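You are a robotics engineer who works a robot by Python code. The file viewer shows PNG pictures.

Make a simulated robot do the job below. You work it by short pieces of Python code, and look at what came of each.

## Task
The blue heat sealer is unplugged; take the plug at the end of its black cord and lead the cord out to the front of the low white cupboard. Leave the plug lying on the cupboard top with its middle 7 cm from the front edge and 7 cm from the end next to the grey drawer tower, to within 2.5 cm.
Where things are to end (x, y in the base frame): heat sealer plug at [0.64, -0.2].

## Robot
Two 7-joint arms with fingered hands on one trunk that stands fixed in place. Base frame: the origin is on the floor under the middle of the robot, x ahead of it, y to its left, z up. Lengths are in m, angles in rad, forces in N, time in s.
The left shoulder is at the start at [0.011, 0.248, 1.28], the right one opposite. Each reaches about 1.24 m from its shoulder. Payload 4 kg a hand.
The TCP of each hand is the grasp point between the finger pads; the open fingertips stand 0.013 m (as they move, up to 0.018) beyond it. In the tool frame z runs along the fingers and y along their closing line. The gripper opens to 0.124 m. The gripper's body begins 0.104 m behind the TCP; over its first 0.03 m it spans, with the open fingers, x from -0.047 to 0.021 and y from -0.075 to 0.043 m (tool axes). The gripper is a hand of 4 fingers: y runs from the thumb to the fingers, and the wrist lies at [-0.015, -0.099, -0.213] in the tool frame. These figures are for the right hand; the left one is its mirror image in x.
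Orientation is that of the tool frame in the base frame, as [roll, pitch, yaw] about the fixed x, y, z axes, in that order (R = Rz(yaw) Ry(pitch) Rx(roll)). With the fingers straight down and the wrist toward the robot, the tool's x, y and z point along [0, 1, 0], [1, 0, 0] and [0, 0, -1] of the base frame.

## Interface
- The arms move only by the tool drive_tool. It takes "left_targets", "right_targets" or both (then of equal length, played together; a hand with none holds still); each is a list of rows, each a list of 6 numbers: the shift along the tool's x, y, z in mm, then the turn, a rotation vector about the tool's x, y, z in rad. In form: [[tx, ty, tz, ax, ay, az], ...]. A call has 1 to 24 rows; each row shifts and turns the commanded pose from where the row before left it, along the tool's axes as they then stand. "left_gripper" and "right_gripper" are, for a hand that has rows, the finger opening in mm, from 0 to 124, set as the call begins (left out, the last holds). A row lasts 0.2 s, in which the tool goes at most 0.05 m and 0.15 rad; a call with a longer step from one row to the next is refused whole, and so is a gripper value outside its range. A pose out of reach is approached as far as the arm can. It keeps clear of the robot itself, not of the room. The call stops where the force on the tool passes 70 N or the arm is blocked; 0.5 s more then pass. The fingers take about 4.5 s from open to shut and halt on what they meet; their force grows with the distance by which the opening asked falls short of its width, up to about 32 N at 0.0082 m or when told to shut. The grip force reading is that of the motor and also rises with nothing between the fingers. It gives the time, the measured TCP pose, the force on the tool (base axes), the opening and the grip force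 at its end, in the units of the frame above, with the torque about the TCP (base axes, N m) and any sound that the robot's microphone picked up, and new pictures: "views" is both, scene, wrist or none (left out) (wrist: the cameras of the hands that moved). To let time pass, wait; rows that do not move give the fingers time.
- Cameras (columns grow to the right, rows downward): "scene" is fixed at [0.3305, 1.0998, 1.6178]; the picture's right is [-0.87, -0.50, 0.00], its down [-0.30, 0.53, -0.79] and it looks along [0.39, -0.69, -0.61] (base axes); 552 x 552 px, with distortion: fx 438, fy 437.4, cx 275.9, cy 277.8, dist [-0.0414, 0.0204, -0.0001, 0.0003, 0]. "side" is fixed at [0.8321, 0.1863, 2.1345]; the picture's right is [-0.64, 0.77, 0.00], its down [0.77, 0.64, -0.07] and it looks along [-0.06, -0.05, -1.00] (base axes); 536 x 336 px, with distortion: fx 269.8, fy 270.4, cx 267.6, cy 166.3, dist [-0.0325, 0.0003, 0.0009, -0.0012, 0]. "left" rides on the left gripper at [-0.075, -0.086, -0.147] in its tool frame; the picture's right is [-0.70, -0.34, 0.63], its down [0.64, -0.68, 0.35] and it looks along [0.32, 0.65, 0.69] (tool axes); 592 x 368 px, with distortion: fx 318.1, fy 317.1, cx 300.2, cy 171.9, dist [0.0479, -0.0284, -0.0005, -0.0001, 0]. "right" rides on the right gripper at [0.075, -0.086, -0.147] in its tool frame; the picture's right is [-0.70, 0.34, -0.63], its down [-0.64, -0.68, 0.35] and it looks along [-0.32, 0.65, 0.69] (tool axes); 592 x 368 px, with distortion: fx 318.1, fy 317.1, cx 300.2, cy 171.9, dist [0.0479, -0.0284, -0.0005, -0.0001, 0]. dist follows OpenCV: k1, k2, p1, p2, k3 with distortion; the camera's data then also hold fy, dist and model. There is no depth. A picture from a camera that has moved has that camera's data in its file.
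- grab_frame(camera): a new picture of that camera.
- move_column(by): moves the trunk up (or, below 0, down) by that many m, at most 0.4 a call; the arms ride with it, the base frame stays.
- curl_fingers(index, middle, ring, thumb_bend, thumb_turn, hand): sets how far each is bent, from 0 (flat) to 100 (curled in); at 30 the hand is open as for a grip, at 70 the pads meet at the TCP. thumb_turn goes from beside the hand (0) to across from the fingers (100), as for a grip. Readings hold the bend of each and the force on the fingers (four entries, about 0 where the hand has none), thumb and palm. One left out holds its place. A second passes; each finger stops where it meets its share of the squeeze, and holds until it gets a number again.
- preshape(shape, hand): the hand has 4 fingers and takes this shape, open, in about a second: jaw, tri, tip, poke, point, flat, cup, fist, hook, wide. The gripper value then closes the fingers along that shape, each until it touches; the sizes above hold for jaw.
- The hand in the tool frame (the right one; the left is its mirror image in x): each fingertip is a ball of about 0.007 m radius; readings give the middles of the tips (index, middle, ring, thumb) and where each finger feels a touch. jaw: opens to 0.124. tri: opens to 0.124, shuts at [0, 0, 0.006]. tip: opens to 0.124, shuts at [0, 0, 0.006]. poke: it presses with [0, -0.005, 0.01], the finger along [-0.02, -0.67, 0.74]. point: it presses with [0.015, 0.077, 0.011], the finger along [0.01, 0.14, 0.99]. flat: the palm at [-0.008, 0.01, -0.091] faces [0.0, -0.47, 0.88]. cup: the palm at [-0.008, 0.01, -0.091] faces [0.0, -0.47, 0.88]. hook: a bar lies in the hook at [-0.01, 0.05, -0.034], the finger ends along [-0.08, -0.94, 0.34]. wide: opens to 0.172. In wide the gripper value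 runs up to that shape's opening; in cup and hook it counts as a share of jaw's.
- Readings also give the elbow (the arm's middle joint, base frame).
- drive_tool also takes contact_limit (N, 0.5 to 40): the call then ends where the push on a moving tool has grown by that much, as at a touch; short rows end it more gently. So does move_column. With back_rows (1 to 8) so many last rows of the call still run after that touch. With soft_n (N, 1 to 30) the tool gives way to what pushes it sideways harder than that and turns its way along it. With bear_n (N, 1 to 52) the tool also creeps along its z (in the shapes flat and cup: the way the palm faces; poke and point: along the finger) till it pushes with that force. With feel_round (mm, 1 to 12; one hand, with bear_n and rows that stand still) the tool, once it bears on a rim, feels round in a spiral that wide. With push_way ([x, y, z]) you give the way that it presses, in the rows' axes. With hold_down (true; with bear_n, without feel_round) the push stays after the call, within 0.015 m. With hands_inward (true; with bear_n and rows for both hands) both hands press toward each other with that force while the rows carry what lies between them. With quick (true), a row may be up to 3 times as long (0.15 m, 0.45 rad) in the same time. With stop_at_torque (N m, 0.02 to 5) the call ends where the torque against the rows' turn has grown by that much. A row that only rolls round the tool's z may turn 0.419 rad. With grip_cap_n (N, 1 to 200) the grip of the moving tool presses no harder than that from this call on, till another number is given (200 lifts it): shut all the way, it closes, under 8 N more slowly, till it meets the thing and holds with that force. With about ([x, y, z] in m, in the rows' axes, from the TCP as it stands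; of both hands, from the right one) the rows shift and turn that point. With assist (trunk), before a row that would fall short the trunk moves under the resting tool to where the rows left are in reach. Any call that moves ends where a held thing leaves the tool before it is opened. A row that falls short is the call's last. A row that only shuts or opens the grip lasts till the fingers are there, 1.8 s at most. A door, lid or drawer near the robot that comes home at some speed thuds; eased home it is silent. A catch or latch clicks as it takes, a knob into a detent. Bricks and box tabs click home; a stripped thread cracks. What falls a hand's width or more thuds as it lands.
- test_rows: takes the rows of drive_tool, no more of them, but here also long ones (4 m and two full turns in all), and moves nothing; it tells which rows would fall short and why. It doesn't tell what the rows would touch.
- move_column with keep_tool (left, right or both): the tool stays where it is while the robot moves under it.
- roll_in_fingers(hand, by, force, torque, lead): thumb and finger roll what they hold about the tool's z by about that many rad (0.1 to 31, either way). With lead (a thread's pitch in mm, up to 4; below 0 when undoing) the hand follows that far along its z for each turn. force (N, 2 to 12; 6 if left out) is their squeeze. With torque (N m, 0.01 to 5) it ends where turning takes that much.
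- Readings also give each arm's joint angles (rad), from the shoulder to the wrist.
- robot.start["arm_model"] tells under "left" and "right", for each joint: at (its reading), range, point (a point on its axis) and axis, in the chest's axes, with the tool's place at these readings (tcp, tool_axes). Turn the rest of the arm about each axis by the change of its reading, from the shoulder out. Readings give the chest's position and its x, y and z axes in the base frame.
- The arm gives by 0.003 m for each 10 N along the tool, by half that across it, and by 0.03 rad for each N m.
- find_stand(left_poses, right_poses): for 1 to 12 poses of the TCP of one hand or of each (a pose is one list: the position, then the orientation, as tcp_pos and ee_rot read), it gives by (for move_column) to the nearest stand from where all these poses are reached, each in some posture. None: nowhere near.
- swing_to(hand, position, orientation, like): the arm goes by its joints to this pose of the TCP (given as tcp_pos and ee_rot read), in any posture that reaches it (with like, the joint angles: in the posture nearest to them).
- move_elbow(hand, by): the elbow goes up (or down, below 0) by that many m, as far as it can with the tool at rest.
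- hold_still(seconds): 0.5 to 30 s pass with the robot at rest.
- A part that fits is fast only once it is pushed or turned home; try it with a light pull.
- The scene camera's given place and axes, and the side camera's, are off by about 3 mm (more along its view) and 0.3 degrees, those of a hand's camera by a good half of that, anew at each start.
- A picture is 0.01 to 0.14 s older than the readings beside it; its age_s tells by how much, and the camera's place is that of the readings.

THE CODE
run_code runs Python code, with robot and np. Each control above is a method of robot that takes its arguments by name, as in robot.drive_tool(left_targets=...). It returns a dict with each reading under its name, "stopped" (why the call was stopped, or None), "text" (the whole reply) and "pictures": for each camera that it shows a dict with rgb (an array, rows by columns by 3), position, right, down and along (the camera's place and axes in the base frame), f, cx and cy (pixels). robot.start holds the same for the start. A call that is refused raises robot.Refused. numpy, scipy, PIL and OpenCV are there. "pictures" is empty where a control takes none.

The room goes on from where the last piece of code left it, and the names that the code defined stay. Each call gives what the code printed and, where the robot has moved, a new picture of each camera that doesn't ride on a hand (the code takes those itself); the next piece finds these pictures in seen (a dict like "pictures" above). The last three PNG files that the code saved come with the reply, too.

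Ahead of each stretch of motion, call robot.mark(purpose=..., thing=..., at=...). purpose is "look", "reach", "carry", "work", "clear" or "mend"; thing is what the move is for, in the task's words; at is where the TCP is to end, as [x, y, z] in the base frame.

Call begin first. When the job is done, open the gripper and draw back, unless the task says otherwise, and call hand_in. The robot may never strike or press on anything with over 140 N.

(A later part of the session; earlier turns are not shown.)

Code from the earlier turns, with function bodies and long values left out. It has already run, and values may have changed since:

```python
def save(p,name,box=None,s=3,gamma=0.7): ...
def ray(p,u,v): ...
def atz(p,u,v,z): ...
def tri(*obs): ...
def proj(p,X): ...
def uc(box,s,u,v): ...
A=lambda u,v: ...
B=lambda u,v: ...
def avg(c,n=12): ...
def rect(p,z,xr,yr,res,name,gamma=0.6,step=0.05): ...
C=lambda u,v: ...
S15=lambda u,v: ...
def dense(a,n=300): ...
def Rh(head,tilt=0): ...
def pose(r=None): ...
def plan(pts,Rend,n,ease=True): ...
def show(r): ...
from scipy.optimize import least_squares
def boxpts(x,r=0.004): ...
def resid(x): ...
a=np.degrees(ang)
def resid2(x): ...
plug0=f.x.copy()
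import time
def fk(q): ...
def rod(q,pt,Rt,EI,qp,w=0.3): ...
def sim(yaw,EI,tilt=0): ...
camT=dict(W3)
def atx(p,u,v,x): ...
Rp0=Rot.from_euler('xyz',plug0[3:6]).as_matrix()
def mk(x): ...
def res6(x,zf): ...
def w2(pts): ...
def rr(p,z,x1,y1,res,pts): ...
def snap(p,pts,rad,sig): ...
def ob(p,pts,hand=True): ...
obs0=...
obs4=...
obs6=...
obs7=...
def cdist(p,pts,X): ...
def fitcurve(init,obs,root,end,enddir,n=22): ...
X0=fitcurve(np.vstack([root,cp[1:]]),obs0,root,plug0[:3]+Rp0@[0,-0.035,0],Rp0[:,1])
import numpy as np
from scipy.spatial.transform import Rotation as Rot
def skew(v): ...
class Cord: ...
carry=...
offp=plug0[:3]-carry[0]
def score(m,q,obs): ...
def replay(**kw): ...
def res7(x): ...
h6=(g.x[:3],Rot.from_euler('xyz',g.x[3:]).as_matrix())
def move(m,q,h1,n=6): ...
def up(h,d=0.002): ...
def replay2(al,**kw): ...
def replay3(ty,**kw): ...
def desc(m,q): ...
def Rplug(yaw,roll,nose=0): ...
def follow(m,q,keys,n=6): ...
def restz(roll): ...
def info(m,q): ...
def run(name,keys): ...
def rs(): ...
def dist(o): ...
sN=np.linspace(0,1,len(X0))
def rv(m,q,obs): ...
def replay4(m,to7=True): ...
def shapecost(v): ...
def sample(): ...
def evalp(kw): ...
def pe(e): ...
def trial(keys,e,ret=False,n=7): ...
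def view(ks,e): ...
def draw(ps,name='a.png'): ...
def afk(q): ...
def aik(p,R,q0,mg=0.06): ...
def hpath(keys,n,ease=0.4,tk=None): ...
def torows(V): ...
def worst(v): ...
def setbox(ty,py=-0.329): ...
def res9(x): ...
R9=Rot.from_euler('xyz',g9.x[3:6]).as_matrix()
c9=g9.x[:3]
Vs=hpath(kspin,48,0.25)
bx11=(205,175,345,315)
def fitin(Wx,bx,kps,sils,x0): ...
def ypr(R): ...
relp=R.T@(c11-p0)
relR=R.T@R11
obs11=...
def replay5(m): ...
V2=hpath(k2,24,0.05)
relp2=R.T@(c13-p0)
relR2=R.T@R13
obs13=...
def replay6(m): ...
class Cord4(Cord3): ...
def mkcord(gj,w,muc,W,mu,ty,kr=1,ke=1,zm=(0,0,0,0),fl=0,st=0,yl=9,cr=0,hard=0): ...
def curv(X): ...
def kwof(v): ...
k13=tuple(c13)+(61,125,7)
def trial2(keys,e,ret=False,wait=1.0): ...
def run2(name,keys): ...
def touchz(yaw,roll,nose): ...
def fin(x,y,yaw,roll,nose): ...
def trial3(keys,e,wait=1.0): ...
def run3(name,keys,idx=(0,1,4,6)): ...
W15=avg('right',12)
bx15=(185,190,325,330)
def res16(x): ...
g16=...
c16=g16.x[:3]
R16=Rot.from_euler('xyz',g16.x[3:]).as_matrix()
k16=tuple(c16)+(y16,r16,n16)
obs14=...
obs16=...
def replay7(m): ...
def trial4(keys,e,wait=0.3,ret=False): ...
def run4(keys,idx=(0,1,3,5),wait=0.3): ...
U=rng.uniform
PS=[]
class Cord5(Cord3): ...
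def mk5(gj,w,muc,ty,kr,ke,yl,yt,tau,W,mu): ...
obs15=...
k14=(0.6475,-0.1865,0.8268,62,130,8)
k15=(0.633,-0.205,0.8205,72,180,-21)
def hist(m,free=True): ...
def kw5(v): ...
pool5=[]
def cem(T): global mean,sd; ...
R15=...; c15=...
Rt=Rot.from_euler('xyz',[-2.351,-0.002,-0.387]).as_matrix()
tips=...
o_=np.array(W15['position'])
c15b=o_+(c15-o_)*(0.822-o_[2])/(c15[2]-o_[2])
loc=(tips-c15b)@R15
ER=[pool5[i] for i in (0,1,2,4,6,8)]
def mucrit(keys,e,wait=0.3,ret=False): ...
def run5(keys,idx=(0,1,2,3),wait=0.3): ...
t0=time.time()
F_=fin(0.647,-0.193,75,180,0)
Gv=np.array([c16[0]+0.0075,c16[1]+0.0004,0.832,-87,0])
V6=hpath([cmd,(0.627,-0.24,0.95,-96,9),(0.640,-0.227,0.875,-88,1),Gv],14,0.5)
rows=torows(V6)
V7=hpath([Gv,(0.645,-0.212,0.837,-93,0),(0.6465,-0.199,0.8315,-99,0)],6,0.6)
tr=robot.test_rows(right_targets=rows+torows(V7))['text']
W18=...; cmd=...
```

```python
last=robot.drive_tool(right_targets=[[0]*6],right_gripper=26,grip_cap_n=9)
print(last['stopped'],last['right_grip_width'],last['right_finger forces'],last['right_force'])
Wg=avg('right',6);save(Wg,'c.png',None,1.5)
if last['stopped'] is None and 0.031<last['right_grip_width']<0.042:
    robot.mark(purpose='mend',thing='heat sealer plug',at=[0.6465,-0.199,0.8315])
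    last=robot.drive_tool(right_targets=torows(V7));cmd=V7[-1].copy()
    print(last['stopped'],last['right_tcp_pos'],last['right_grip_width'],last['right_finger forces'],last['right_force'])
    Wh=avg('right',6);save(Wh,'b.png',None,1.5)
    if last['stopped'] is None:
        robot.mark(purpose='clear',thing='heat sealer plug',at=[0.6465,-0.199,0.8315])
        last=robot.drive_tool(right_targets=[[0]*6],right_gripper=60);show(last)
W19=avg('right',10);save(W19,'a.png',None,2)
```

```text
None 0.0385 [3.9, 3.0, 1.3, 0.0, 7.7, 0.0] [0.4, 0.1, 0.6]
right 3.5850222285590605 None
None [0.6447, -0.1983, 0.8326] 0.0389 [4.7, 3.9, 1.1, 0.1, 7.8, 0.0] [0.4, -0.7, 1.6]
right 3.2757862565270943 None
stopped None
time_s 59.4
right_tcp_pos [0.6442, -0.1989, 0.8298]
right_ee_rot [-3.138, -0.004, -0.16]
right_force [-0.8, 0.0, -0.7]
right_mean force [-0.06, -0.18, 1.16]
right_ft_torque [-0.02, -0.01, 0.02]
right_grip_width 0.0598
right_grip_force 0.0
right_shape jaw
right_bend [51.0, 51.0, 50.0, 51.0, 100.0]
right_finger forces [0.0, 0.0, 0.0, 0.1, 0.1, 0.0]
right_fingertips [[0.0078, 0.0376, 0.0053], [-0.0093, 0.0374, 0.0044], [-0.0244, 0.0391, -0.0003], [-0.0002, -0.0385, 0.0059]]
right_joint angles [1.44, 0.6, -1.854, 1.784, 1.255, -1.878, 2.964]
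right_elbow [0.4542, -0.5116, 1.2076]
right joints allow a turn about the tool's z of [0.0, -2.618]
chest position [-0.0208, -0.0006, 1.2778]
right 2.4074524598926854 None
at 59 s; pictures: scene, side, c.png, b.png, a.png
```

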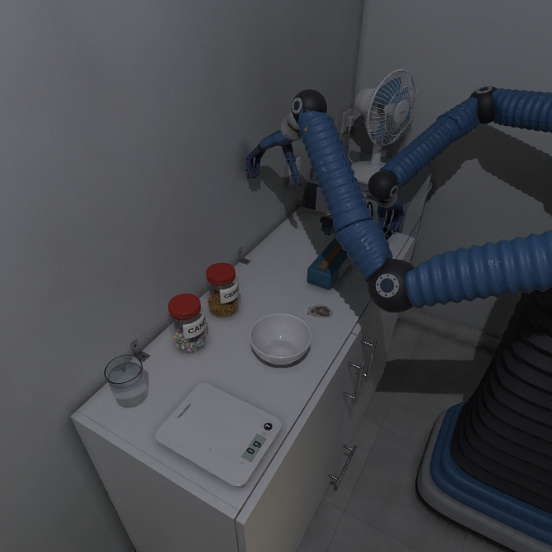

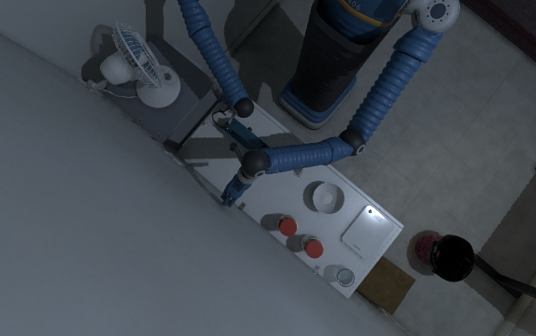

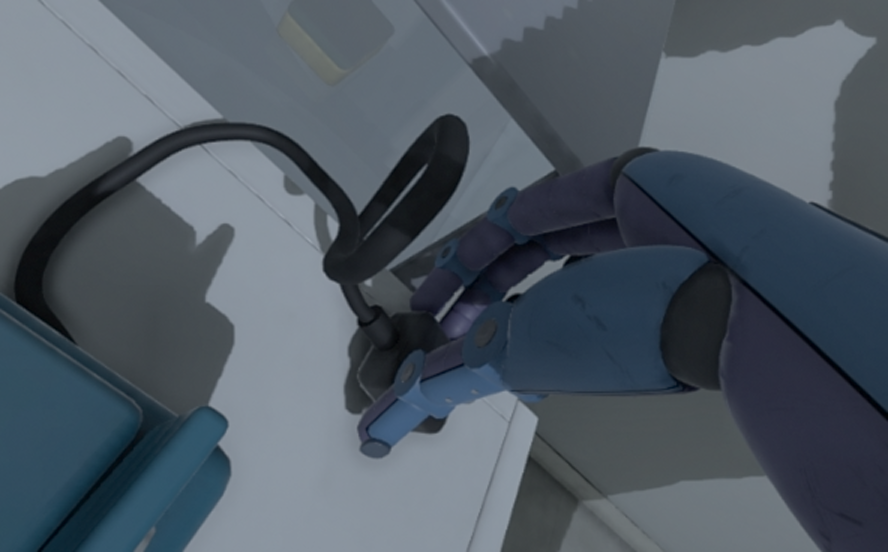

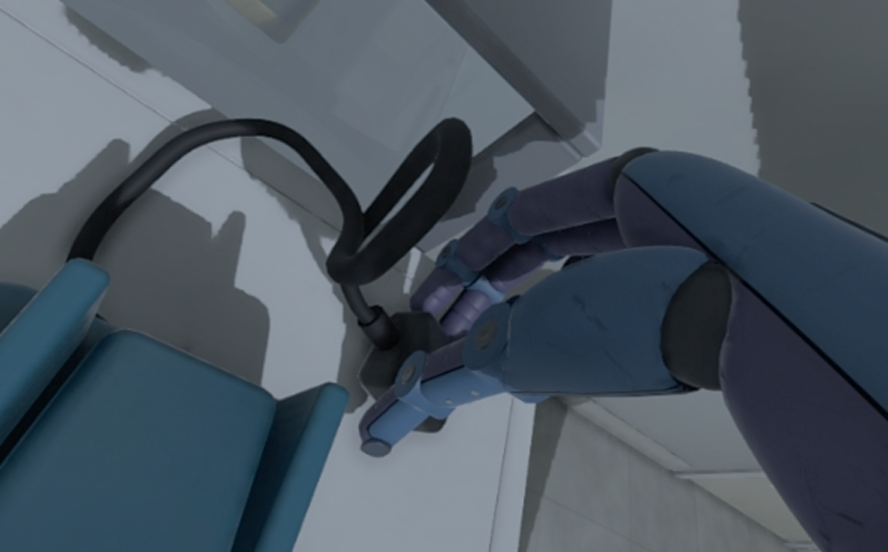

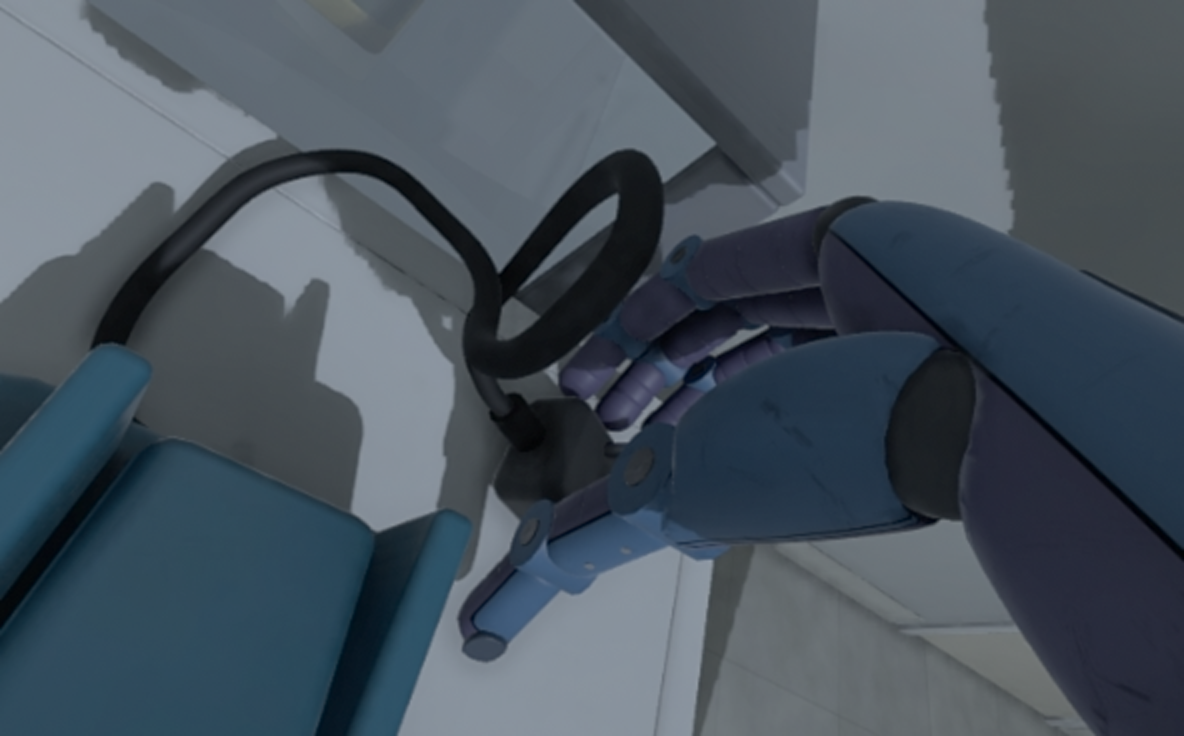

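```python
W19=avg('right',20);bx19=(215,160,355,300)
save(np.clip(W19['rgb']*2.0,0,255),'a.png',bx19,7,0.7)
D19=avg('side',8);rect(D19,0.82,(0.52,0.85),(-0.38,-0.08),0.0004,'b.png')
o=least_squares(lambda x:res16(x)[:-1],g16.x,x_scale=[.001]*3+[.03]*3);print(o.x[:3],ypr(Rot.from_euler('xyz',o.x[3:]).as_matrix()),boxpts(mk(o.x))[:,2].min()-0.004)
```

```text
right 3.133928264539223 None
side 0.7244694679372942 None
[ 0.63535493 -0.22579834  0.8223666 ] [  93. -180.  -21.] 0.8064562108607118
at 59 s; pictures: a.png, b.png
```

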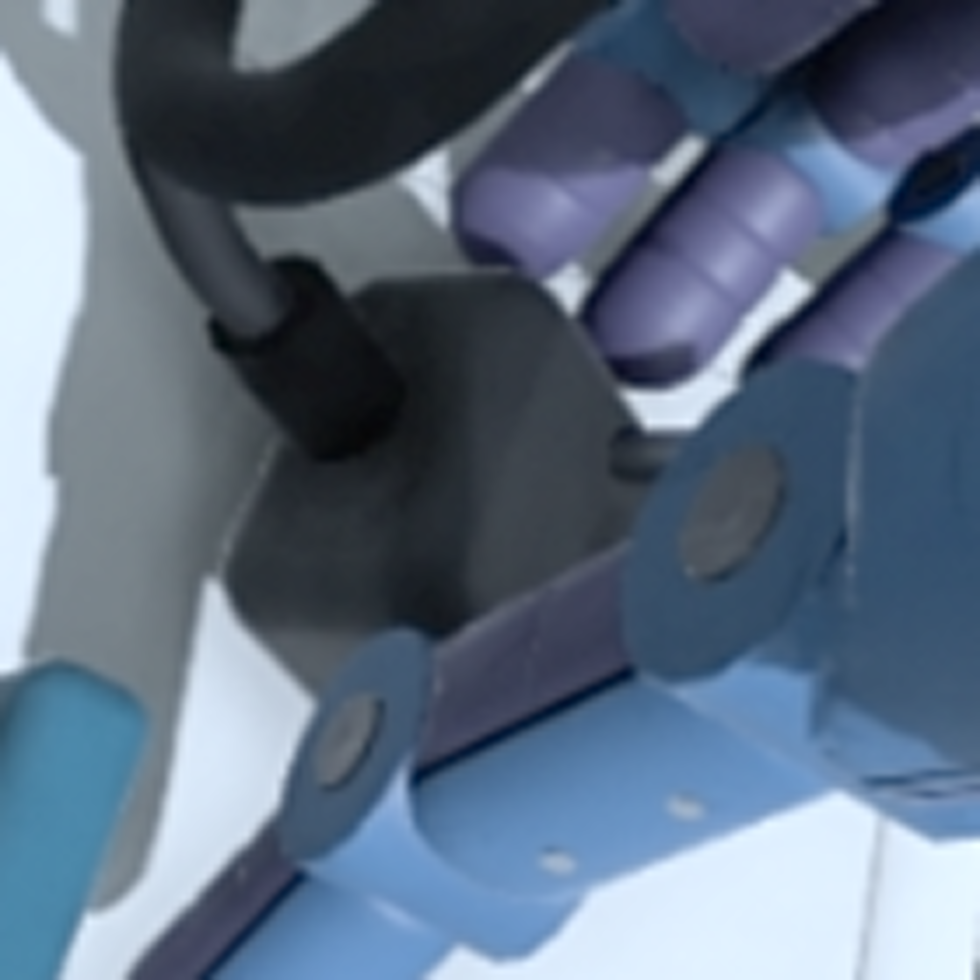

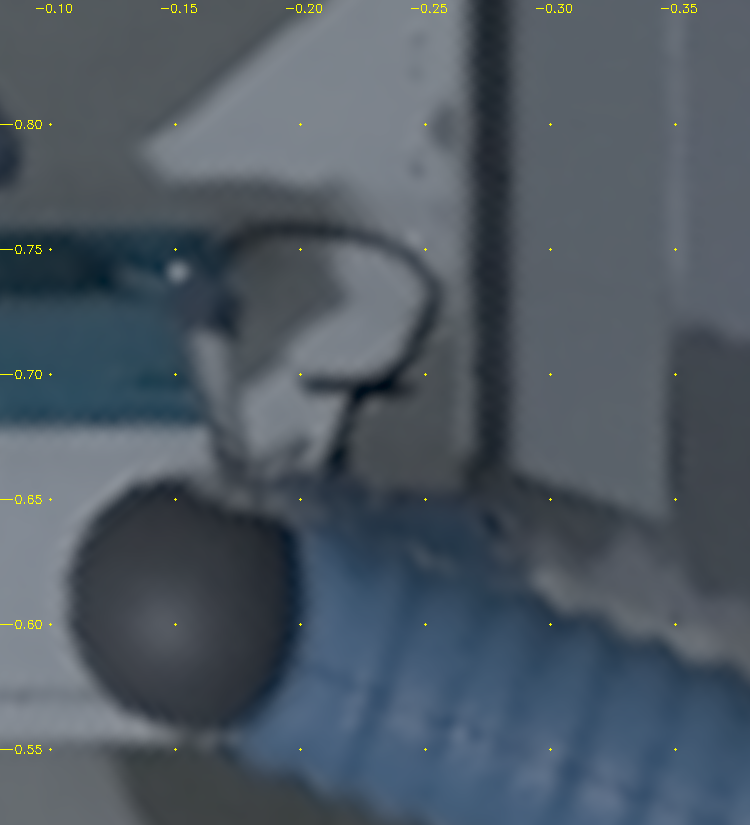

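```python
k15=(0.6315,-0.2025,0.826,82,144,-18);k18=(0.637,-0.199,0.8214,81,180,-21);k19=(0.634,-0.210,0.8214,81,180,-23)
obs18=[ob(W18,w2([(50,420),(35,385),(55,330),(100,278),(160,238),(215,200),(270,182),(320,180),(370,193),(410,230),(445,275),(460,315)])),(W18,w2([(435,378),(470,375),(520,338),(570,280),(593,220),(588,195),(555,220),(515,268),(485,308),(468,412)]))]
obs19=[ob(W19,w2([(115,330),(145,280),(195,228),(245,187),(295,166),(345,160),(390,175),(435,212),(475,260),(487,300)])),(W19,w2([(482,350),(510,358),(560,328),(610,275),(640,215),(632,168),(590,190),(550,232),(515,275),(488,390)])),
 ob(D19,rr(D19,0.82,0.85,-0.08,0.0004,[(255,233),(310,227),(370,236),(415,262),(435,297),(420,345),(348,425),(340,455)]),False),(D19,rr(D19,0.82,0.85,-0.08,0.0004,[(308,383),(350,386),(400,387)]))]
def hist(m,free=True):
    q=np.zeros((m.n,3));m.dt=4;q=move(m,q,(plug0[:3]+[0,0,.001],Rp0),1);r=[rv(m,q,obs0)];m.dt=0.33;ex=[]
    for i in range(3,25,3):
        m.dt=0.5;Rz=Rot.from_euler('z',0.89*i/24).as_matrix();h=(carry[i]+Rz@offp+[0,0,0.001],Rz@Rp0);q=m.step(q,h)
    q=m.step(q,h);r.append(rv(m,q,obs4));m.dt=0.7
    q=move(m,q,(h[0]+[-0.005,0.002,-0.031],h[1]),2);m.dt=0.4
    q=move(m,q,up(h6,0.0),3);r.append(rv(m,q,obs6))
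    if free:
        m.dt=0.0;c,R_=m.plug(m.settle(q,35));ex+=[0.2*np.linalg.norm(c-c9)*1000]
    m.dt=0.2;q=move(m,q,(c9,R9),2);m.dt=6;q=move(m,q,(c9,R9),1);r.append(rv(m,q,obs7));m.dt=0.4
    for v in Vs[2:25:2]:
        Rv=Rh(*v[3:]);h=(v[:3]+Rv@relp,Rv@relR);q=m.step(q,h,outer=1)
    q=m.step(q,h);r.append(rv(m,q,obs11))
    for v in V2[2::2]:
        Rv=Rh(*v[3:]);h=(v[:3]+Rv@relp2,Rv@relR2);q=m.step(q,h)
    m.dt=0.5;q=m.step(q,h);p12=m.fk(q)[0];m.dt=0.75;q=m.step(q,h);q=m.step(q,h);r.append(rv(m,q,obs13));cr_=np.linalg.norm(m.fk(q)[0]-p12,axis=1).max()*1000
    m.dt=0.7;q=follow(m,q,[k13,k14],4);r.append(rv(m,q,obs14));m.dt=0.5
    q=follow(m,q,[k14,k15],4);r.append(rv(m,q,obs15))
    m.dt=1;q=follow(m,q,[k15,k16],3);m.dt=3;q=follow(m,q,[k16,k16],2);r.append(rv(m,q,obs16+obs18))
    m.dt=0.8;q=follow(m,q,[k16,k18,k19],2);r.append(rv(m,q,obs19))
    if free:
        m.dt=0.0;c,R_=m.plug(m.settle(q,35));ex+=[0.5*np.linalg.norm(c-c16)*1000,0.25*np.degrees(Rot.from_matrix(R_@R16.T).magnitude())]
    return q,np.array([np.sqrt(np.mean(x**2)) for x in r]+ex+[0.5*max(0,cr_-4)])
mean=np.log([1.2,0.2,0.7,0.337,4,1.5,0.22,0.25,0.5,0.08,0.3]);sd=np.array([.2,.35,.35,.005,.5,.4,.25,.5,.9,.45,.35]);pool5=[]
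cem(260)
```

```text
110
15.5 [2.7 3.1 3.1 1.9 4.  6.  4.1 4.3 3.7 5.4 2.6 8.1 2.9 0. ] gj 1.420 w 0.184 muc 0.366 ty -0.337 kr 5.308 ke 2.369 yl 0.173 yt 0.126 tau 0.916 W 0.138 mu 0.373
16.9 [2.7 2.8 2.8 2.1 4.1 6.9 4.1 3.8 3.7 4.9 6.7 8.1 2.7 2.8] gj 1.101 w 0.195 muc 0.335 ty -0.338 kr 3.932 ke 2.217 yl 0.183 yt 0.138 tau 0.812 W 0.186 mu 0.356
17.3 [2.8 3.2 2.9 1.7 5.2 7.3 4.6 3.4 4.2 6.  5.2 8.1 3.3 0.5] gj 1.373 w 0.211 muc 0.509 ty -0.339 kr 7.592 ke 1.547 yl 0.203 yt 0.321 tau 0.812 W 0.142 mu 0.328
17.9 [2.8 3.8 3.4 2.4 5.7 6.3 4.4 4.4 5.5 7.5 2.6 8.3 2.8 0. ] gj 1.726 w 0.238 muc 0.391 ty -0.335 kr 5.634 ke 2.105 yl 0.213 yt 0.268 tau 0.254 W 0.123 mu 0.511
18.2 [2.6 3.7 4.7 2.7 5.2 5.6 5.4 4.  6.  7.4 2.3 8.6 2.6 0. ] gj 1.911 w 0.160 muc 0.258 ty -0.334 kr 6.364 ke 2.079 yl 0.200 yt 0.546 tau 0.555 W 0.079 mu 0.633
18.2 [3.  4.  2.9 1.7 4.7 6.5 4.6 7.8 4.5 6.7 2.8 8.3 2.3 0. ] gj 1.563 w 0.273 muc 0.887 ty -0.339 kr 4.738 ke 1.906 yl 0.202 yt 0.172 tau 0.324 W 0.121 mu 0.641
18.3 [3.5 5.8 3.1 3.1 2.9 8.2 4.  7.6 4.4 4.9 1.4 7.6 4.1 0. ] gj 1.508 w 0.412 muc 0.473 ty -0.336 kr 4.942 ke 2.925 yl 0.180 yt 0.206 tau 0.668 W 0.123 mu 0.325
18.6 [2.6 3.1 3.9 2.4 2.8 3.5 5.6 6.5 5.3 6.4 5.8 9.  5.4 0.2] gj 1.292 w 0.169 muc 0.432 ty -0.336 kr 4.535 ke 1.583 yl 0.168 yt 0.260 tau 0.844 W 0.076 mu 0.509
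18.8 [2.8 4.2 3.  2.6 4.3 6.6 4.6 7.7 4.  5.7 2.9 9.1 5.3 0. ] gj 2.078 w 0.241 muc 0.593 ty -0.337 kr 2.706 ke 1.879 yl 0.177 yt 0.129 tau 0.678 W 0.093 mu 0.670
at 59 s; pictures: none, as the robot has not moved
```

```python
cem(270)
```

```text
242
15.5 [2.7 3.1 3.1 1.9 4.  6.  4.1 4.3 3.7 5.4 2.6 8.1 2.9 0. ] gj 1.420 w 0.184 muc 0.366 ty -0.337 kr 5.308 ke 2.369 yl 0.173 yt 0.126 tau 0.916 W 0.138 mu 0.373
15.6 [2.8 4.1 2.7 2.1 3.1 6.5 3.9 4.9 3.5 5.  2.5 7.8 3.3 0. ] gj 1.811 w 0.249 muc 0.345 ty -0.337 kr 5.440 ke 1.771 yl 0.173 yt 0.115 tau 0.807 W 0.130 mu 0.362
15.8 [2.8 4.  2.9 2.4 3.7 6.8 4.1 4.3 3.8 5.2 2.4 7.5 3.6 0. ] gj 2.179 w 0.233 muc 0.273 ty -0.336 kr 8.758 ke 2.332 yl 0.166 yt 0.266 tau 0.958 W 0.127 mu 0.390
16.1 [2.8 2.7 2.8 1.8 4.2 7.1 4.  3.6 3.7 4.7 5.  8.  3.1 1.5] gj 1.199 w 0.216 muc 0.283 ty -0.337 kr 5.918 ke 1.833 yl 0.181 yt 0.254 tau 0.956 W 0.153 mu 0.400
16.4 [2.8 3.2 2.7 2.  4.6 7.9 3.9 4.5 4.1 5.4 1.5 8.1 2.8 1. ] gj 1.387 w 0.207 muc 0.465 ty -0.339 kr 2.864 ke 2.509 yl 0.182 yt 0.447 tau 0.754 W 0.177 mu 0.253
16.6 [2.7 3.7 3.2 2.4 3.6 6.7 4.5 4.3 3.4 4.4 6.2 7.8 3.5 0. ] gj 1.617 w 0.197 muc 0.389 ty -0.337 kr 3.152 ke 2.045 yl 0.156 yt 0.161 tau 1.109 W 0.110 mu 0.323
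16.7 [2.6 3.5 4.  2.4 3.8 5.8 4.6 3.4 3.7 5.3 6.7 8.1 2.9 0. ] gj 1.433 w 0.158 muc 0.387 ty -0.337 kr 3.801 ke 1.830 yl 0.167 yt 0.278 tau 1.010 W 0.121 mu 0.330
16.8 [3.  4.4 2.4 2.6 2.7 7.1 4.1 7.7 3.4 4.  2.3 7.7 3.6 0. ] gj 1.564 w 0.295 muc 0.445 ty -0.336 kr 5.559 ke 1.888 yl 0.170 yt 0.177 tau 0.938 W 0.135 mu 0.284
16.9 [3.  4.4 2.9 2.  3.2 7.  4.2 5.9 3.4 4.1 5.8 7.9 3.2 0. ] gj 1.673 w 0.281 muc 0.412 ty -0.338 kr 3.979 ke 1.780 yl 0.174 yt 0.740 tau 0.889 W 0.166 mu 0.320
at 59 s; pictures: none, as the robot has not moved
```

```python
cem(270)
```

```text
374
14.8 [2.7 2.9 2.7 1.8 3.3 6.5 3.1 4.6 3.1 3.9 3.1 7.9 3.2 0. ] gj 1.277 w 0.202 muc 0.382 ty -0.338 kr 5.862 ke 1.979 yl 0.154 yt 0.271 tau 1.199 W 0.145 mu 0.326
15.0 [2.7 2.9 2.8 1.9 3.9 5.9 3.9 3.5 3.7 5.1 1.6 8.1 2.8 1.7] gj 1.188 w 0.181 muc 0.295 ty -0.339 kr 6.226 ke 1.743 yl 0.178 yt 0.166 tau 0.928 W 0.136 mu 0.352
15.0 [2.6 2.7 3.2 2.  3.6 6.2 2.9 4.4 3.5 4.9 2.9 8.  3.2 0. ] gj 1.180 w 0.167 muc 0.306 ty -0.337 kr 3.284 ke 2.947 yl 0.154 yt 0.418 tau 1.011 W 0.127 mu 0.362
15.1 [2.6 2.9 3.  2.4 4.1 3.  4.3 4.4 4.6 6.1 1.9 8.  2.9 0. ] gj 1.209 w 0.165 muc 0.272 ty -0.339 kr 4.322 ke 1.845 yl 0.162 yt 0.096 tau 0.854 W 0.142 mu 0.296
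15.5 [2.7 3.7 3.1 2.  3.7 6.4 4.3 4.1 3.5 4.6 2.6 7.9 3.4 0. ] gj 1.720 w 0.197 muc 0.333 ty -0.338 kr 5.137 ke 1.979 yl 0.162 yt 0.123 tau 1.097 W 0.160 mu 0.280
15.5 [2.7 3.1 3.1 1.9 4.  6.  4.1 4.3 3.7 5.4 2.6 8.1 2.9 0. ] gj 1.420 w 0.184 muc 0.366 ty -0.337 kr 5.308 ke 2.369 yl 0.173 yt 0.126 tau 0.916 W 0.138 mu 0.373
15.5 [2.6 3.4 5.  2.5 3.9 5.7 4.6 3.2 3.6 4.8 0.9 8.2 2.6 1.2] gj 1.299 w 0.132 muc 0.356 ty -0.335 kr 5.862 ke 2.134 yl 0.176 yt 0.089 tau 1.243 W 0.162 mu 0.314
15.6 [2.8 3.1 2.8 2.  3.4 6.9 4.1 5.  3.6 4.9 1.1 7.9 3.3 0. ] gj 1.367 w 0.224 muc 0.301 ty -0.337 kr 3.306 ke 2.060 yl 0.164 yt 0.117 tau 0.787 W 0.130 mu 0.309
15.6 [2.7 3.3 2.9 1.9 3.3 6.7 4.1 4.7 3.6 5.2 1.6 7.9 3.5 0.1] gj 1.342 w 0.185 muc 0.296 ty -0.338 kr 2.962 ke 1.791 yl 0.155 yt 0.181 tau 0.851 W 0.129 mu 0.307
at 59 s; pictures: none, as the robot has not moved
```

```python
poolA=pool5
class Cord6(Cord3):
    dt=0.4
    def step(s,q,*A_,**k):
        q=Cord3.step(s,q,*A_,**k);d=q-s.q0/(1-s.h);t=s.B[:,0];tw=(d*t).sum(1)[:,None];b=d-tw*t;n=np.linalg.norm(b,axis=1)[:,None]+1e-9
        s.q0=s.q0+(1-s.h)*(1-np.exp(-s.dt/s.tau))*(b*np.maximum(1-s.yl/n,0)+t*np.sign(tw)*np.maximum(np.abs(tw)-s.yt,0))
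        return q
def mk5(gj,w,muc,ty,kr,ke,yl,yt,tau,W,mu,h=0):
    setbox(ty);X=X0.copy();X[:,2]-=0.003*np.sin(np.pi*sN)
    m=Cord6(X,plug0[:3],Rp0,gj=gj,w=w,muc=muc,W=W,mu=mu);m.K[0]*=kr;m.K[-1]*=ke;m.fl=0;m.yl=yl;m.yt=yt;m.tau=tau;m.h=min(h,0.6);return m
names='gj w muc ty kr ke yl yt tau W mu h'.split()
base=dict(gj=1.2,w=0.18,muc=0.35,ty=-0.338,kr=5,ke=2,yl=0.16,yt=0.2,tau=1.0,W=0.135,mu=0.33,h=0)
for d in [{},dict(h=0.15,yl=0.12,yt=0.12),dict(h=0.3,yl=0.07,yt=0.07),dict(mu=0.15),dict(mu=0.08),dict(W=0.05,mu=0.3),dict(W=0.05,mu=0.3,w=0.1),dict(W=0.05,mu=0.15,w=0.1),dict(W=0.3,mu=0.08),dict(W=0.3,mu=0.04),dict(yt=9),dict(yt=9,mu=0.15),dict(yl=0.3,tau=0.2,yt=0.3,mu=0.2),dict(W=0.02,mu=0.5,w=0.1)]:
    m=mk5(**dict(base,**d));q,s=hist(m);F=m.F.copy();M=m.M.copy();m.dt=0;q2=m.settle(q,60);print(d,s.round(1),desc(m,q2),info(m,q2))
```

```text
{} [2.7 2.8 2.8 1.9 3.1 6.1 2.9 4.6 3.3 4.7 1.3 8.  2.9 0. ] [ 0.634 -0.21   0.82 ] yaw 82 roll 179 nose -24 Ncord [0. 0. 0.] Nplug [0.   0.   0.15]
{'h': 0.15, 'yl': 0.12, 'yt': 0.12} [ 2.7  2.9  3.   2.   2.9 11.1  5.2  6.2  6.   5.8  4.9  6.6  5.4  0. ] [ 0.633 -0.213  0.819] yaw 72 roll 180 nose -19 Ncord [0. 0. 0.] Nplug [0.   0.   0.15]
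{'h': 0.3, 'yl': 0.07, 'yt': 0.07} [ 2.7  3.   3.9  2.3  4.8 16.9  8.4 10.7 11.2 12.   7.2  6.7  5.4  1. ] [ 0.634 -0.213  0.818] yaw 73 roll 180 nose -15 Ncord [0.  0.  0.1] Nplug [0.   0.   0.15]
{'mu': 0.15} [ 2.7  2.8  2.8  1.9  3.1  6.1  2.9  4.6  3.3  4.7 12.1  7.1  2.8  0. ] [ 0.635 -0.212  0.82 ] yaw 82 roll 179 nose -24 Ncord [0. 0. 0.] Nplug [0.   0.   0.15]
{'mu': 0.08} [ 2.7  2.8  2.8  1.9  3.1  6.1  2.9  4.6  3.3  4.7 17.2 26.7 13.3  0. ] [ 0.664 -0.271  0.821] yaw 133 roll 123 nose -33 Ncord [0. 0. 0.] Nplug [0.   0.   0.13]
{'W': 0.05, 'mu': 0.3} [ 2.7  2.8  2.8  1.9  3.1  6.1  2.9  4.6  3.3  4.7 20.4 33.1 17.6  0. ] [ 0.678 -0.275  0.809] yaw 150 roll 98 nose -45 Ncord [0. 0. 0.] Nplug [ 0.   -0.    0.05]
{'W': 0.05, 'mu': 0.3, 'w': 0.1} [ 2.5  3.9  4.3  2.6  3.9  4.5  5.4  3.6  4.2  5.8 20.5 35.2 17.2  0. ] [ 0.683 -0.276  0.809] yaw 151 roll 99 nose -50 Ncord [0. 0. 0.] Nplug [ 0.   -0.    0.03]
{'W': 0.05, 'mu': 0.15, 'w': 0.1} [ 2.5  3.9  4.3  2.6  3.9  4.5  5.4  3.6  4.2  5.8 24.7 36.1 17.2  0. ] [ 0.685 -0.276  0.809] yaw 152 roll 98 nose -51 Ncord [0. 0. 0.] Nplug [ 0.   -0.    0.04]
{'W': 0.3, 'mu': 0.08} [2.7 2.8 2.7 1.9 3.1 6.1 2.9 4.6 3.3 4.7 9.7 7.9 3.1 0. ] [ 0.634 -0.21   0.819] yaw 81 roll 179 nose -21 Ncord [0. 0. 0.] Nplug [0.  0.  0.3]
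{'W': 0.3, 'mu': 0.04} [ 2.7  2.8  2.7  1.9  3.1  6.1  2.9  4.6  3.3  4.7 17.2  1.5  1.2  0. ] [ 0.637 -0.226  0.819] yaw 89 roll 179 nose -22 Ncord [0. 0. 0.] Nplug [0.  0.  0.3]
{'yt': 9} [2.7 2.8 2.8 1.9 3.1 6.1 2.9 4.6 3.3 4.7 1.3 8.  2.9 0. ] [ 0.634 -0.21   0.82 ] yaw 82 roll 179 nose -24 Ncord [0. 0. 0.] Nplug [0.   0.   0.15]
{'yt': 9, 'mu': 0.15} [ 2.7  2.8  2.8  1.9  3.1  6.1  2.9  4.6  3.3  4.7 12.1  7.1  2.8  0. ] [ 0.635 -0.212  0.82 ] yaw 82 roll 179 nose -24 Ncord [0. 0. 0.] Nplug [0.   0.   0.15]
{'yl': 0.3, 'tau': 0.2, 'yt': 0.3, 'mu': 0.2} [ 2.7  3.3  3.7  3.  10.  18.1 10.9  6.   9.2 10.8 39.4 36.6 17.7  0. ] [ 0.689 -0.274  0.808] yaw 62 roll -100 nose -50 Ncord [0. 0. 0.] Nplug [ 0.   -0.06  0.18]
{'W': 0.02, 'mu': 0.5, 'w': 0.1} [ 2.5  3.9  4.3  2.7  3.9  4.5  5.4  3.6  4.1  5.8 23.4 42.  21.   0. ] [ 0.7   -0.279  0.817] yaw 172 roll 76 nose -47 Ncord [0. 0. 0.] Nplug [0.   0.   0.01]
at 59 s; pictures: none, as the robot has not moved
```

```python
E6=[]
for d in [dict(W=0.3,mu=0.04),dict(mu=0.09),dict(W=0.05,mu=0.36,w=0.14),dict(yl=0.24,tau=0.3,yt=0.3,mu=0.17),dict(h=0.1,yl=0.14,yt=0.14,mu=0.17)]:
    kw=dict(base,**d);m=mk5(**kw);q,s=hist(m,False);E6.append(dict(kw=kw,q=q,q0=m.q0.copy()))
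def trial6(keys,e,wait=0.8,ret=False,ms=1):
    m=mk5(**e['kw']);m.q0=e['q0'].copy();q=e['q'];ks=[k19]+keys;m.mu[m.ic:]*=ms
    for i in range(len(keys)):
        m.dt=0.3;q=follow(m,q,ks[i:i+2],5);h=(np.array(ks[i+1][:3]),Rplug(*ks[i+1][3:]));m.dt=(wait if i<len(keys)-1 else 0.8)/2;q=m.step(q,h);q=m.step(q,h)
        if ret: print(m.F.round(2),m.M.round(3),info(m,q));PS.append(m.fk(q)[0])
    m.dt=0;q=m.settle(q,30);c,R_=m.plug(q)
    if ret: PS.append(m.fk(q)[0]);print(desc(m,q),info(m,q))
    return np.r_[(c-[0.64,-0.2,0.8035])*1000,ypr(R_)]
def run6(keys,wait=0.8,ms=1): print([tuple(round(float(x),3 if i<3 else 0) for i,x in enumerate(k)) for k in keys],'\n   ',' | '.join('%.0f %.0f %.0f y%.0f r%.0f n%.0f'%tuple(trial6(keys,e,wait,ms=ms)) for e in E6))
run6([fin(0.64,-0.195,78,180,-21)])
SR=[];t0=time.time()
while time.time()-t0<240:
    k1=(U(0.46,0.72),U(-0.28,-0.03),U(0.828,0.97),U(58,130),U(175,235),U(-55,12))
    if k1[0]>0.64 and k1[1]>-0.2 and k1[2]<0.94: continue
    ks=[k1,fin(0.642,-0.195,U(68,95),180,-21)];ds=[]
    for e in (E6[1],E6[3],E6[2],E6[4],E6[0]):
        o=trial6(ks,e);ds.append(np.hypot(o[0],o[1]))
        if ds[-1]>22: break
    SR.append((np.mean(ds+[35]*(5-len(ds))),ks,np.round(ds)))
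SR.sort(key=lambda r:r[0]);print(len(SR))
for r in SR[:20]: print(round(r[0]),r[2],[round(float(v),3 if i<3 else 0) for i,v in enumerate(r[1][0])],round(r[1][1][3]))
```

```text
[(0.64, -0.195, 0.82, 78.0, 180.0, -21.0)] 
    -2 -26 16 y88 r179 n-22 | 24 -69 18 y131 r123 n-33 | 38 -75 6 y150 r97 n-46 | 7 -27 19 y95 r179 n-45 | 9 -35 17 y85 r179 n-26
204
7 [ 3.  1. 10. 10.  9.] [0.707, -0.083, 0.959, 118.0, 226.0, 7.0] 92
7 [ 3.  8.  4.  3. 15.] [0.636, -0.094, 0.867, 99.0, 222.0, -6.0] 90
7 [ 2. 13.  7.  4. 11.] [0.63, -0.094, 0.906, 101.0, 190.0, -7.0] 84
8 [11.  2.  8.  2. 18.] [0.633, -0.061, 0.927, 79.0, 209.0, -16.0] 78
8 [ 4.  1.  7. 14. 14.] [0.679, -0.119, 0.943, 93.0, 207.0, -33.0] 79
9 [ 6.  6. 10.  4. 18.] [0.614, -0.066, 0.908, 92.0, 195.0, -25.0] 87
9 [ 4. 13.  7.  1. 20.] [0.616, -0.113, 0.915, 118.0, 200.0, 4.0] 73
9 [11.  4.  6.  4. 21.] [0.577, -0.088, 0.839, 83.0, 225.0, -3.0] 85
9 [11.  5.  7.  4. 20.] [0.629, -0.134, 0.917, 115.0, 222.0, -43.0] 76
9 [ 6.  2.  7. 15. 17.] [0.711, -0.134, 0.95, 74.0, 225.0, -40.0] 76
10 [12.  4.  6.  7. 23.] [0.634, -0.155, 0.947, 121.0, 226.0, -36.0] 90
12 [ 7.  6.  6. 21. 18.] [0.704, -0.155, 0.945, 72.0, 234.0, -42.0] 90
12 [15.  2. 11. 10. 22.] [0.589, -0.077, 0.842, 88.0, 178.0, 12.0] 74
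12 [ 6. 20.  8. 12. 14.] [0.539, -0.118, 0.867, 85.0, 213.0, -4.0] 89
13 [ 5. 19.  6. 18. 15.] [0.636, -0.144, 0.929, 129.0, 195.0, -10.0] 83
13 [ 5. 19.  9. 15. 16.] [0.562, -0.085, 0.919, 72.0, 196.0, 6.0] 75
13 [ 7. 20.  6. 16. 16.] [0.569, -0.114, 0.919, 81.0, 211.0, -20.0] 78
14 [19.  6.  8.  4. 33.] [0.593, -0.106, 0.916, 123.0, 213.0, -18.0] 89
14 [17.  3. 11. 12. 27.] [0.571, -0.132, 0.89, 105.0, 220.0, -55.0] 69
15 [ 8. 19. 10. 16. 20.] [0.511, -0.148, 0.897, 67.0, 233.0, 3.0] 86
at 59 s; pictures: none, as the robot has not moved
```

```python
t0=time.time();F_=fin(0.64,-0.193,85,180,-21)
for k1 in [(0.63,-0.094,0.87,95,215,-15),(0.63,-0.075,0.87,95,215,-15),(0.63,-0.11,0.87,95,215,-15),(0.63,-0.094,0.89,95,215,-15),(0.63,-0.094,0.85,95,215,-15),(0.63,-0.094,0.87,80,215,-15),(0.63,-0.094,0.87,80,225,-5),(0.615,-0.094,0.87,85,215,-5),(0.63,-0.075,0.89,82,220,-8),(0.63,-0.06,0.87,82,220,-8)]:
    run6([k1,F_],ms=0.8)
PS=[];trial6([(0.632,-0.15,0.855,84,200,-15),(0.63,-0.085,0.875,86,218,-8),F_],E6[1],ret=True);draw(PS)
print(time.time()-t0)
```

```text
[(0.63, -0.094, 0.87, 95.0, 215.0, -15.0), (0.64, -0.193, 0.82, 85.0, 180.0, -21.0)] 
    -15 -6 14 y94 r179 n-15 | -5 -4 16 y89 r179 n-22 | -2 6 17 y82 r180 n-26 | 3 -21 19 y100 r180 n-43 | -2 -1 16 y85 r180 n-23
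[(0.63, -0.075, 0.87, 95.0, 215.0, -15.0), (0.64, -0.193, 0.82, 85.0, 180.0, -21.0)] 
    -18 -0 14 y98 r179 n-12 | -12 3 15 y95 r179 n-18 | -2 7 17 y86 r180 n-26 | 1 -18 19 y100 r180 n-42 | -1 6 16 y89 r180 n-23
[(0.63, -0.11, 0.87, 95.0, 215.0, -15.0), (0.64, -0.193, 0.82, 85.0, 180.0, -21.0)] 
    -10 -10 15 y93 r179 n-18 | -5 -4 16 y89 r179 n-22 | -2 6 17 y82 r180 n-26 | 10 -34 19 y101 r179 n-46 | 0 -11 16 y87 r180 n-23
[(0.63, -0.094, 0.89, 95.0, 215.0, -15.0), (0.64, -0.193, 0.82, 85.0, 180.0, -21.0)] 
    -17 -3 14 y99 r179 n-13 | -5 -3 16 y89 r179 n-23 | -2 7 17 y83 r179 n-27 | 4 -22 19 y100 r180 n-44 | -2 -2 17 y88 r180 n-25
[(0.63, -0.094, 0.85, 95.0, 215.0, -15.0), (0.64, -0.193, 0.82, 85.0, 180.0, -21.0)] 
    -16 -2 14 y95 r179 n-12 | -7 -1 16 y88 r179 n-20 | -2 7 17 y82 r180 n-25 | 2 -18 19 y100 r180 n-42 | 0 6 15 y85 r-180 n-18
[(0.63, -0.094, 0.87, 80.0, 215.0, -15.0), (0.64, -0.193, 0.82, 85.0, 180.0, -21.0)] 
    -10 -9 15 y93 r179 n-17 | -4 -4 16 y88 r179 n-22 | -2 6 17 y82 r180 n-26 | 9 -31 19 y102 r179 n-45 | -1 -8 16 y85 r180 n-22
[(0.63, -0.094, 0.87, 80.0, 225.0, -5.0), (0.64, -0.193, 0.82, 85.0, 180.0, -21.0)] 
    -13 -8 14 y93 r179 n-16 | -5 -4 16 y89 r179 n-22 | -2 6 17 y82 r180 n-25 | 3 -24 19 y100 r179 n-43 | -2 0 16 y83 r-180 n-20
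[(0.615, -0.094, 0.87, 85.0, 215.0, -5.0), (0.64, -0.193, 0.82, 85.0, 180.0, -21.0)] 
    -14 -7 14 y94 r179 n-15 | -5 -4 16 y89 r179 n-22 | -2 6 17 y82 r180 n-25 | 4 -25 19 y100 r179 n-43 | -3 -2 16 y83 r180 n-21
[(0.63, -0.075, 0.89, 82.0, 220.0, -8.0), (0.64, -0.193, 0.82, 85.0, 180.0, -21.0)] 
    -17 -0 14 y96 r179 n-12 | -10 1 16 y91 r179 n-19 | -2 7 17 y83 r180 n-26 | 2 -19 19 y100 r180 n-42 | -2 4 16 y85 r-180 n-22
[(0.63, -0.06, 0.87, 82.0, 220.0, -8.0), (0.64, -0.193, 0.82, 85.0, 180.0, -21.0)] 
    -21 1 13 y97 r179 n-11 | -13 4 15 y93 r179 n-18 | -2 8 17 y90 r180 n-25 | -1 -14 19 y99 r180 n-41 | -12 -3 15 y88 r180 n-18
[ 0.02 -0.11 -0.24] [ 0.002  0.006 -0.007] Ncord [0. 0. 0.] Nplug [0. 0. 0.]
[ 0.02 -0.2  -0.25] [ 0.006  0.008 -0.015] Ncord [0. 0. 0.] Nplug [0. 0. 0.]
[-0.03 -0.   -0.15] [-0.002 -0.003  0.   ] Ncord [0. 0. 0.] Nplug [0. 0. 0.]
[ 0.632 -0.196  0.819] yaw 91 roll 180 nose -20 Ncord [0. 0. 0.] Nplug [0.   0.   0.16]
31.074217319488525
at 59 s; pictures: a.png
```

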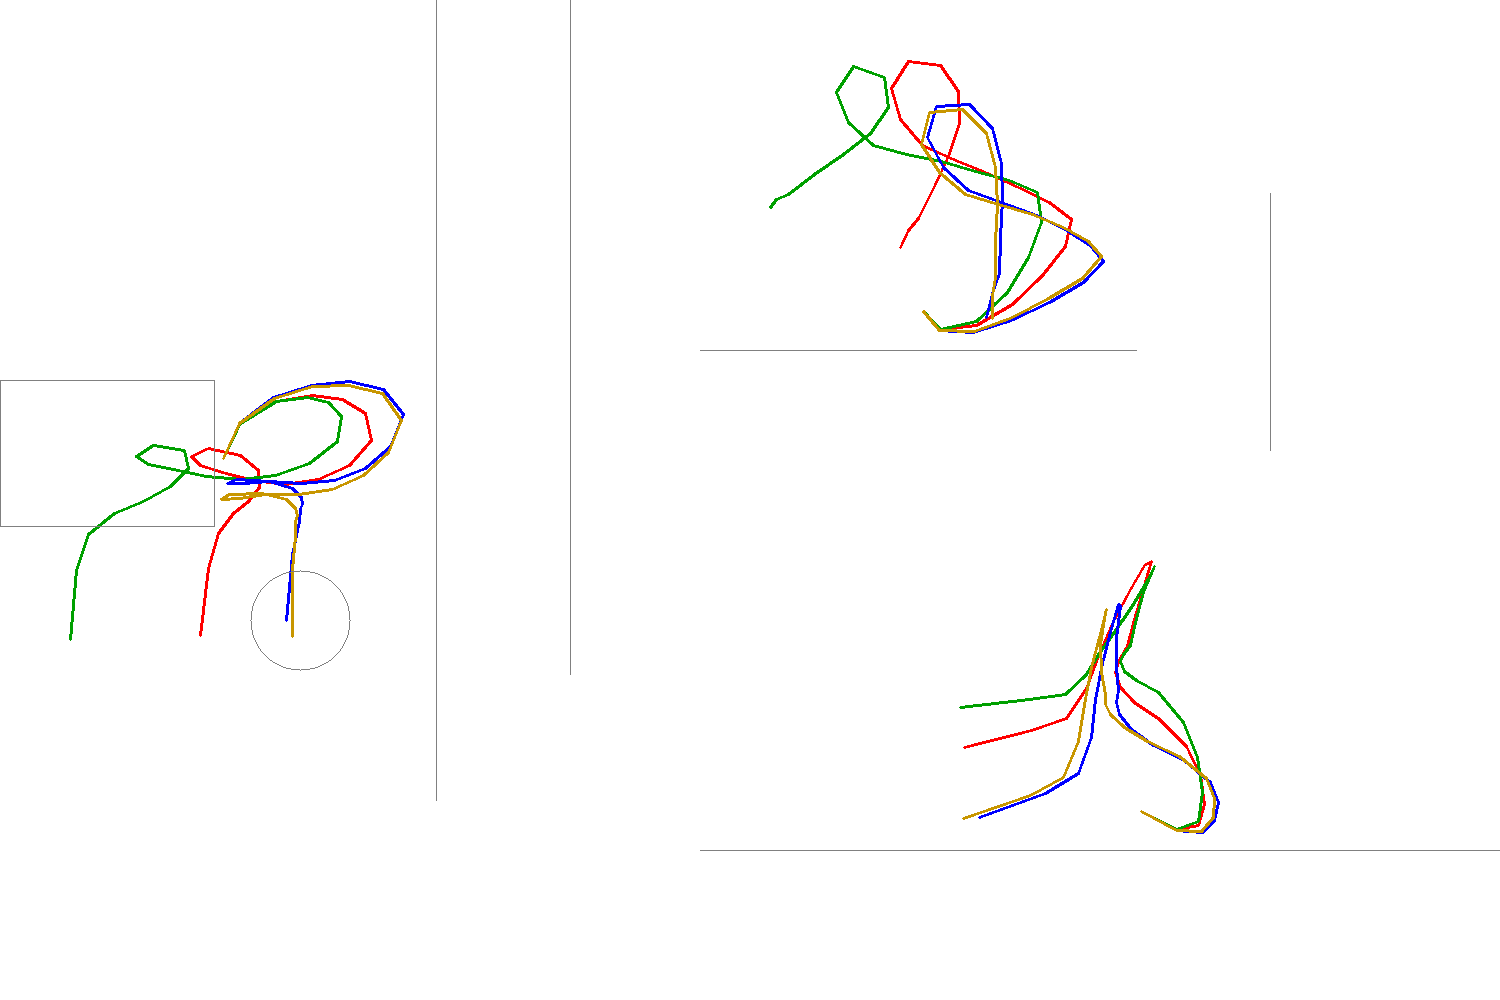

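```python
cmd=np.array([0.6442,-0.1989,0.8298,-99.1,0])
Va=hpath([cmd,(0.643,-0.175,0.852,-94,12),(0.641,-0.088,0.886,-85,34)],8,0.6)
Vb=hpath([Va[-1],(0.646,-0.172,0.853,-92,12),(0.649,-0.193,0.8305,-95,0)],9,0.7)
ra=torows(Va)+[[0.]*6]*3;rb=torows(Vb);mx=max(np.linalg.norm(r[3:]) for r in ra+rb);print(mx,min(worst(v) for v in Va))
tr=robot.test_rows(right_targets=ra+rb)['text'];print(tr)
if tr.startswith('every row') and mx<0.15:
    robot.mark(purpose='mend',thing='heat sealer plug',at=[0.649,-0.193,0.8305])
    last=robot.drive_tool(right_targets=[[0]*6],right_gripper=26,grip_cap_n=12)
    print(last['stopped'],last['right_grip_width'],last['right_finger forces'],last['right_force'],last['right_tcp_pos'])
    if last['stopped'] is None and 0.033<last['right_grip_width']<0.042:
        last=robot.drive_tool(right_targets=ra+rb);cmd=Vb[-1].copy();show(last)
W20=avg('right',10);save(W20,'a.png',None,2)
D20=avg('side',8);rect(D20,0.82,(0.52,0.85),(-0.38,-0.08),0.0004,'b.png')
```

```text
0.10575351943021442 -0.5606509524584429
every row is in reach
right fingertips at the last pose, as now bent (base frame): [[0.655, -0.231, 0.827], [0.638, -0.229, 0.828], [0.622, -0.23, 0.832], [0.653, -0.155, 0.826]]
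None 0.0387 [6.5, 3.9, 1.3, 0.0, 10.8, 0.0] [0.6, -1.1, 1.0] [0.6443, -0.1992, 0.8299]
stopped None
time_s 65.2
right_tcp_pos [0.6501, -0.1941, 0.8316]
right_ee_rot [-3.14, 0.0, -0.085]
right_force [-0.7, 0.1, 0.3]
right_ft_torque [0.02, -0.05, -0.01]
right_grip_width 0.0397
right_grip_force 12.0
right_shape jaw
right_bend [58.0, 57.0, 62.0, 57.0, 100.0]
right_finger forces [6.6, 4.0, 0.0, 0.0, 10.5, 0.1]
right_fingertips [[0.0076, 0.0253, 0.0055], [-0.0093, 0.0282, 0.0052], [-0.0261, 0.0204, 0.0001], [-0.0004, -0.024, 0.0081]]
right_touch [[0.008, 0.0225, 0.0056], [-0.0087, 0.0229, 0.0055], None, [0.0014, -0.0136, -0.004]]
right_joint angles [1.449, 0.593, -1.864, 1.789, 1.222, -1.868, 2.904]
right_elbow [0.4552, -0.5093, 1.2115]
right joints allow a turn about the tool's z of [0.175, -2.618]
chest position [-0.0209, -0.0002, 1.2796]
right 3.083349378570842 None
side 0.724346025233598 None
at 65 s; pictures: scene, side, a.png, b.png
```

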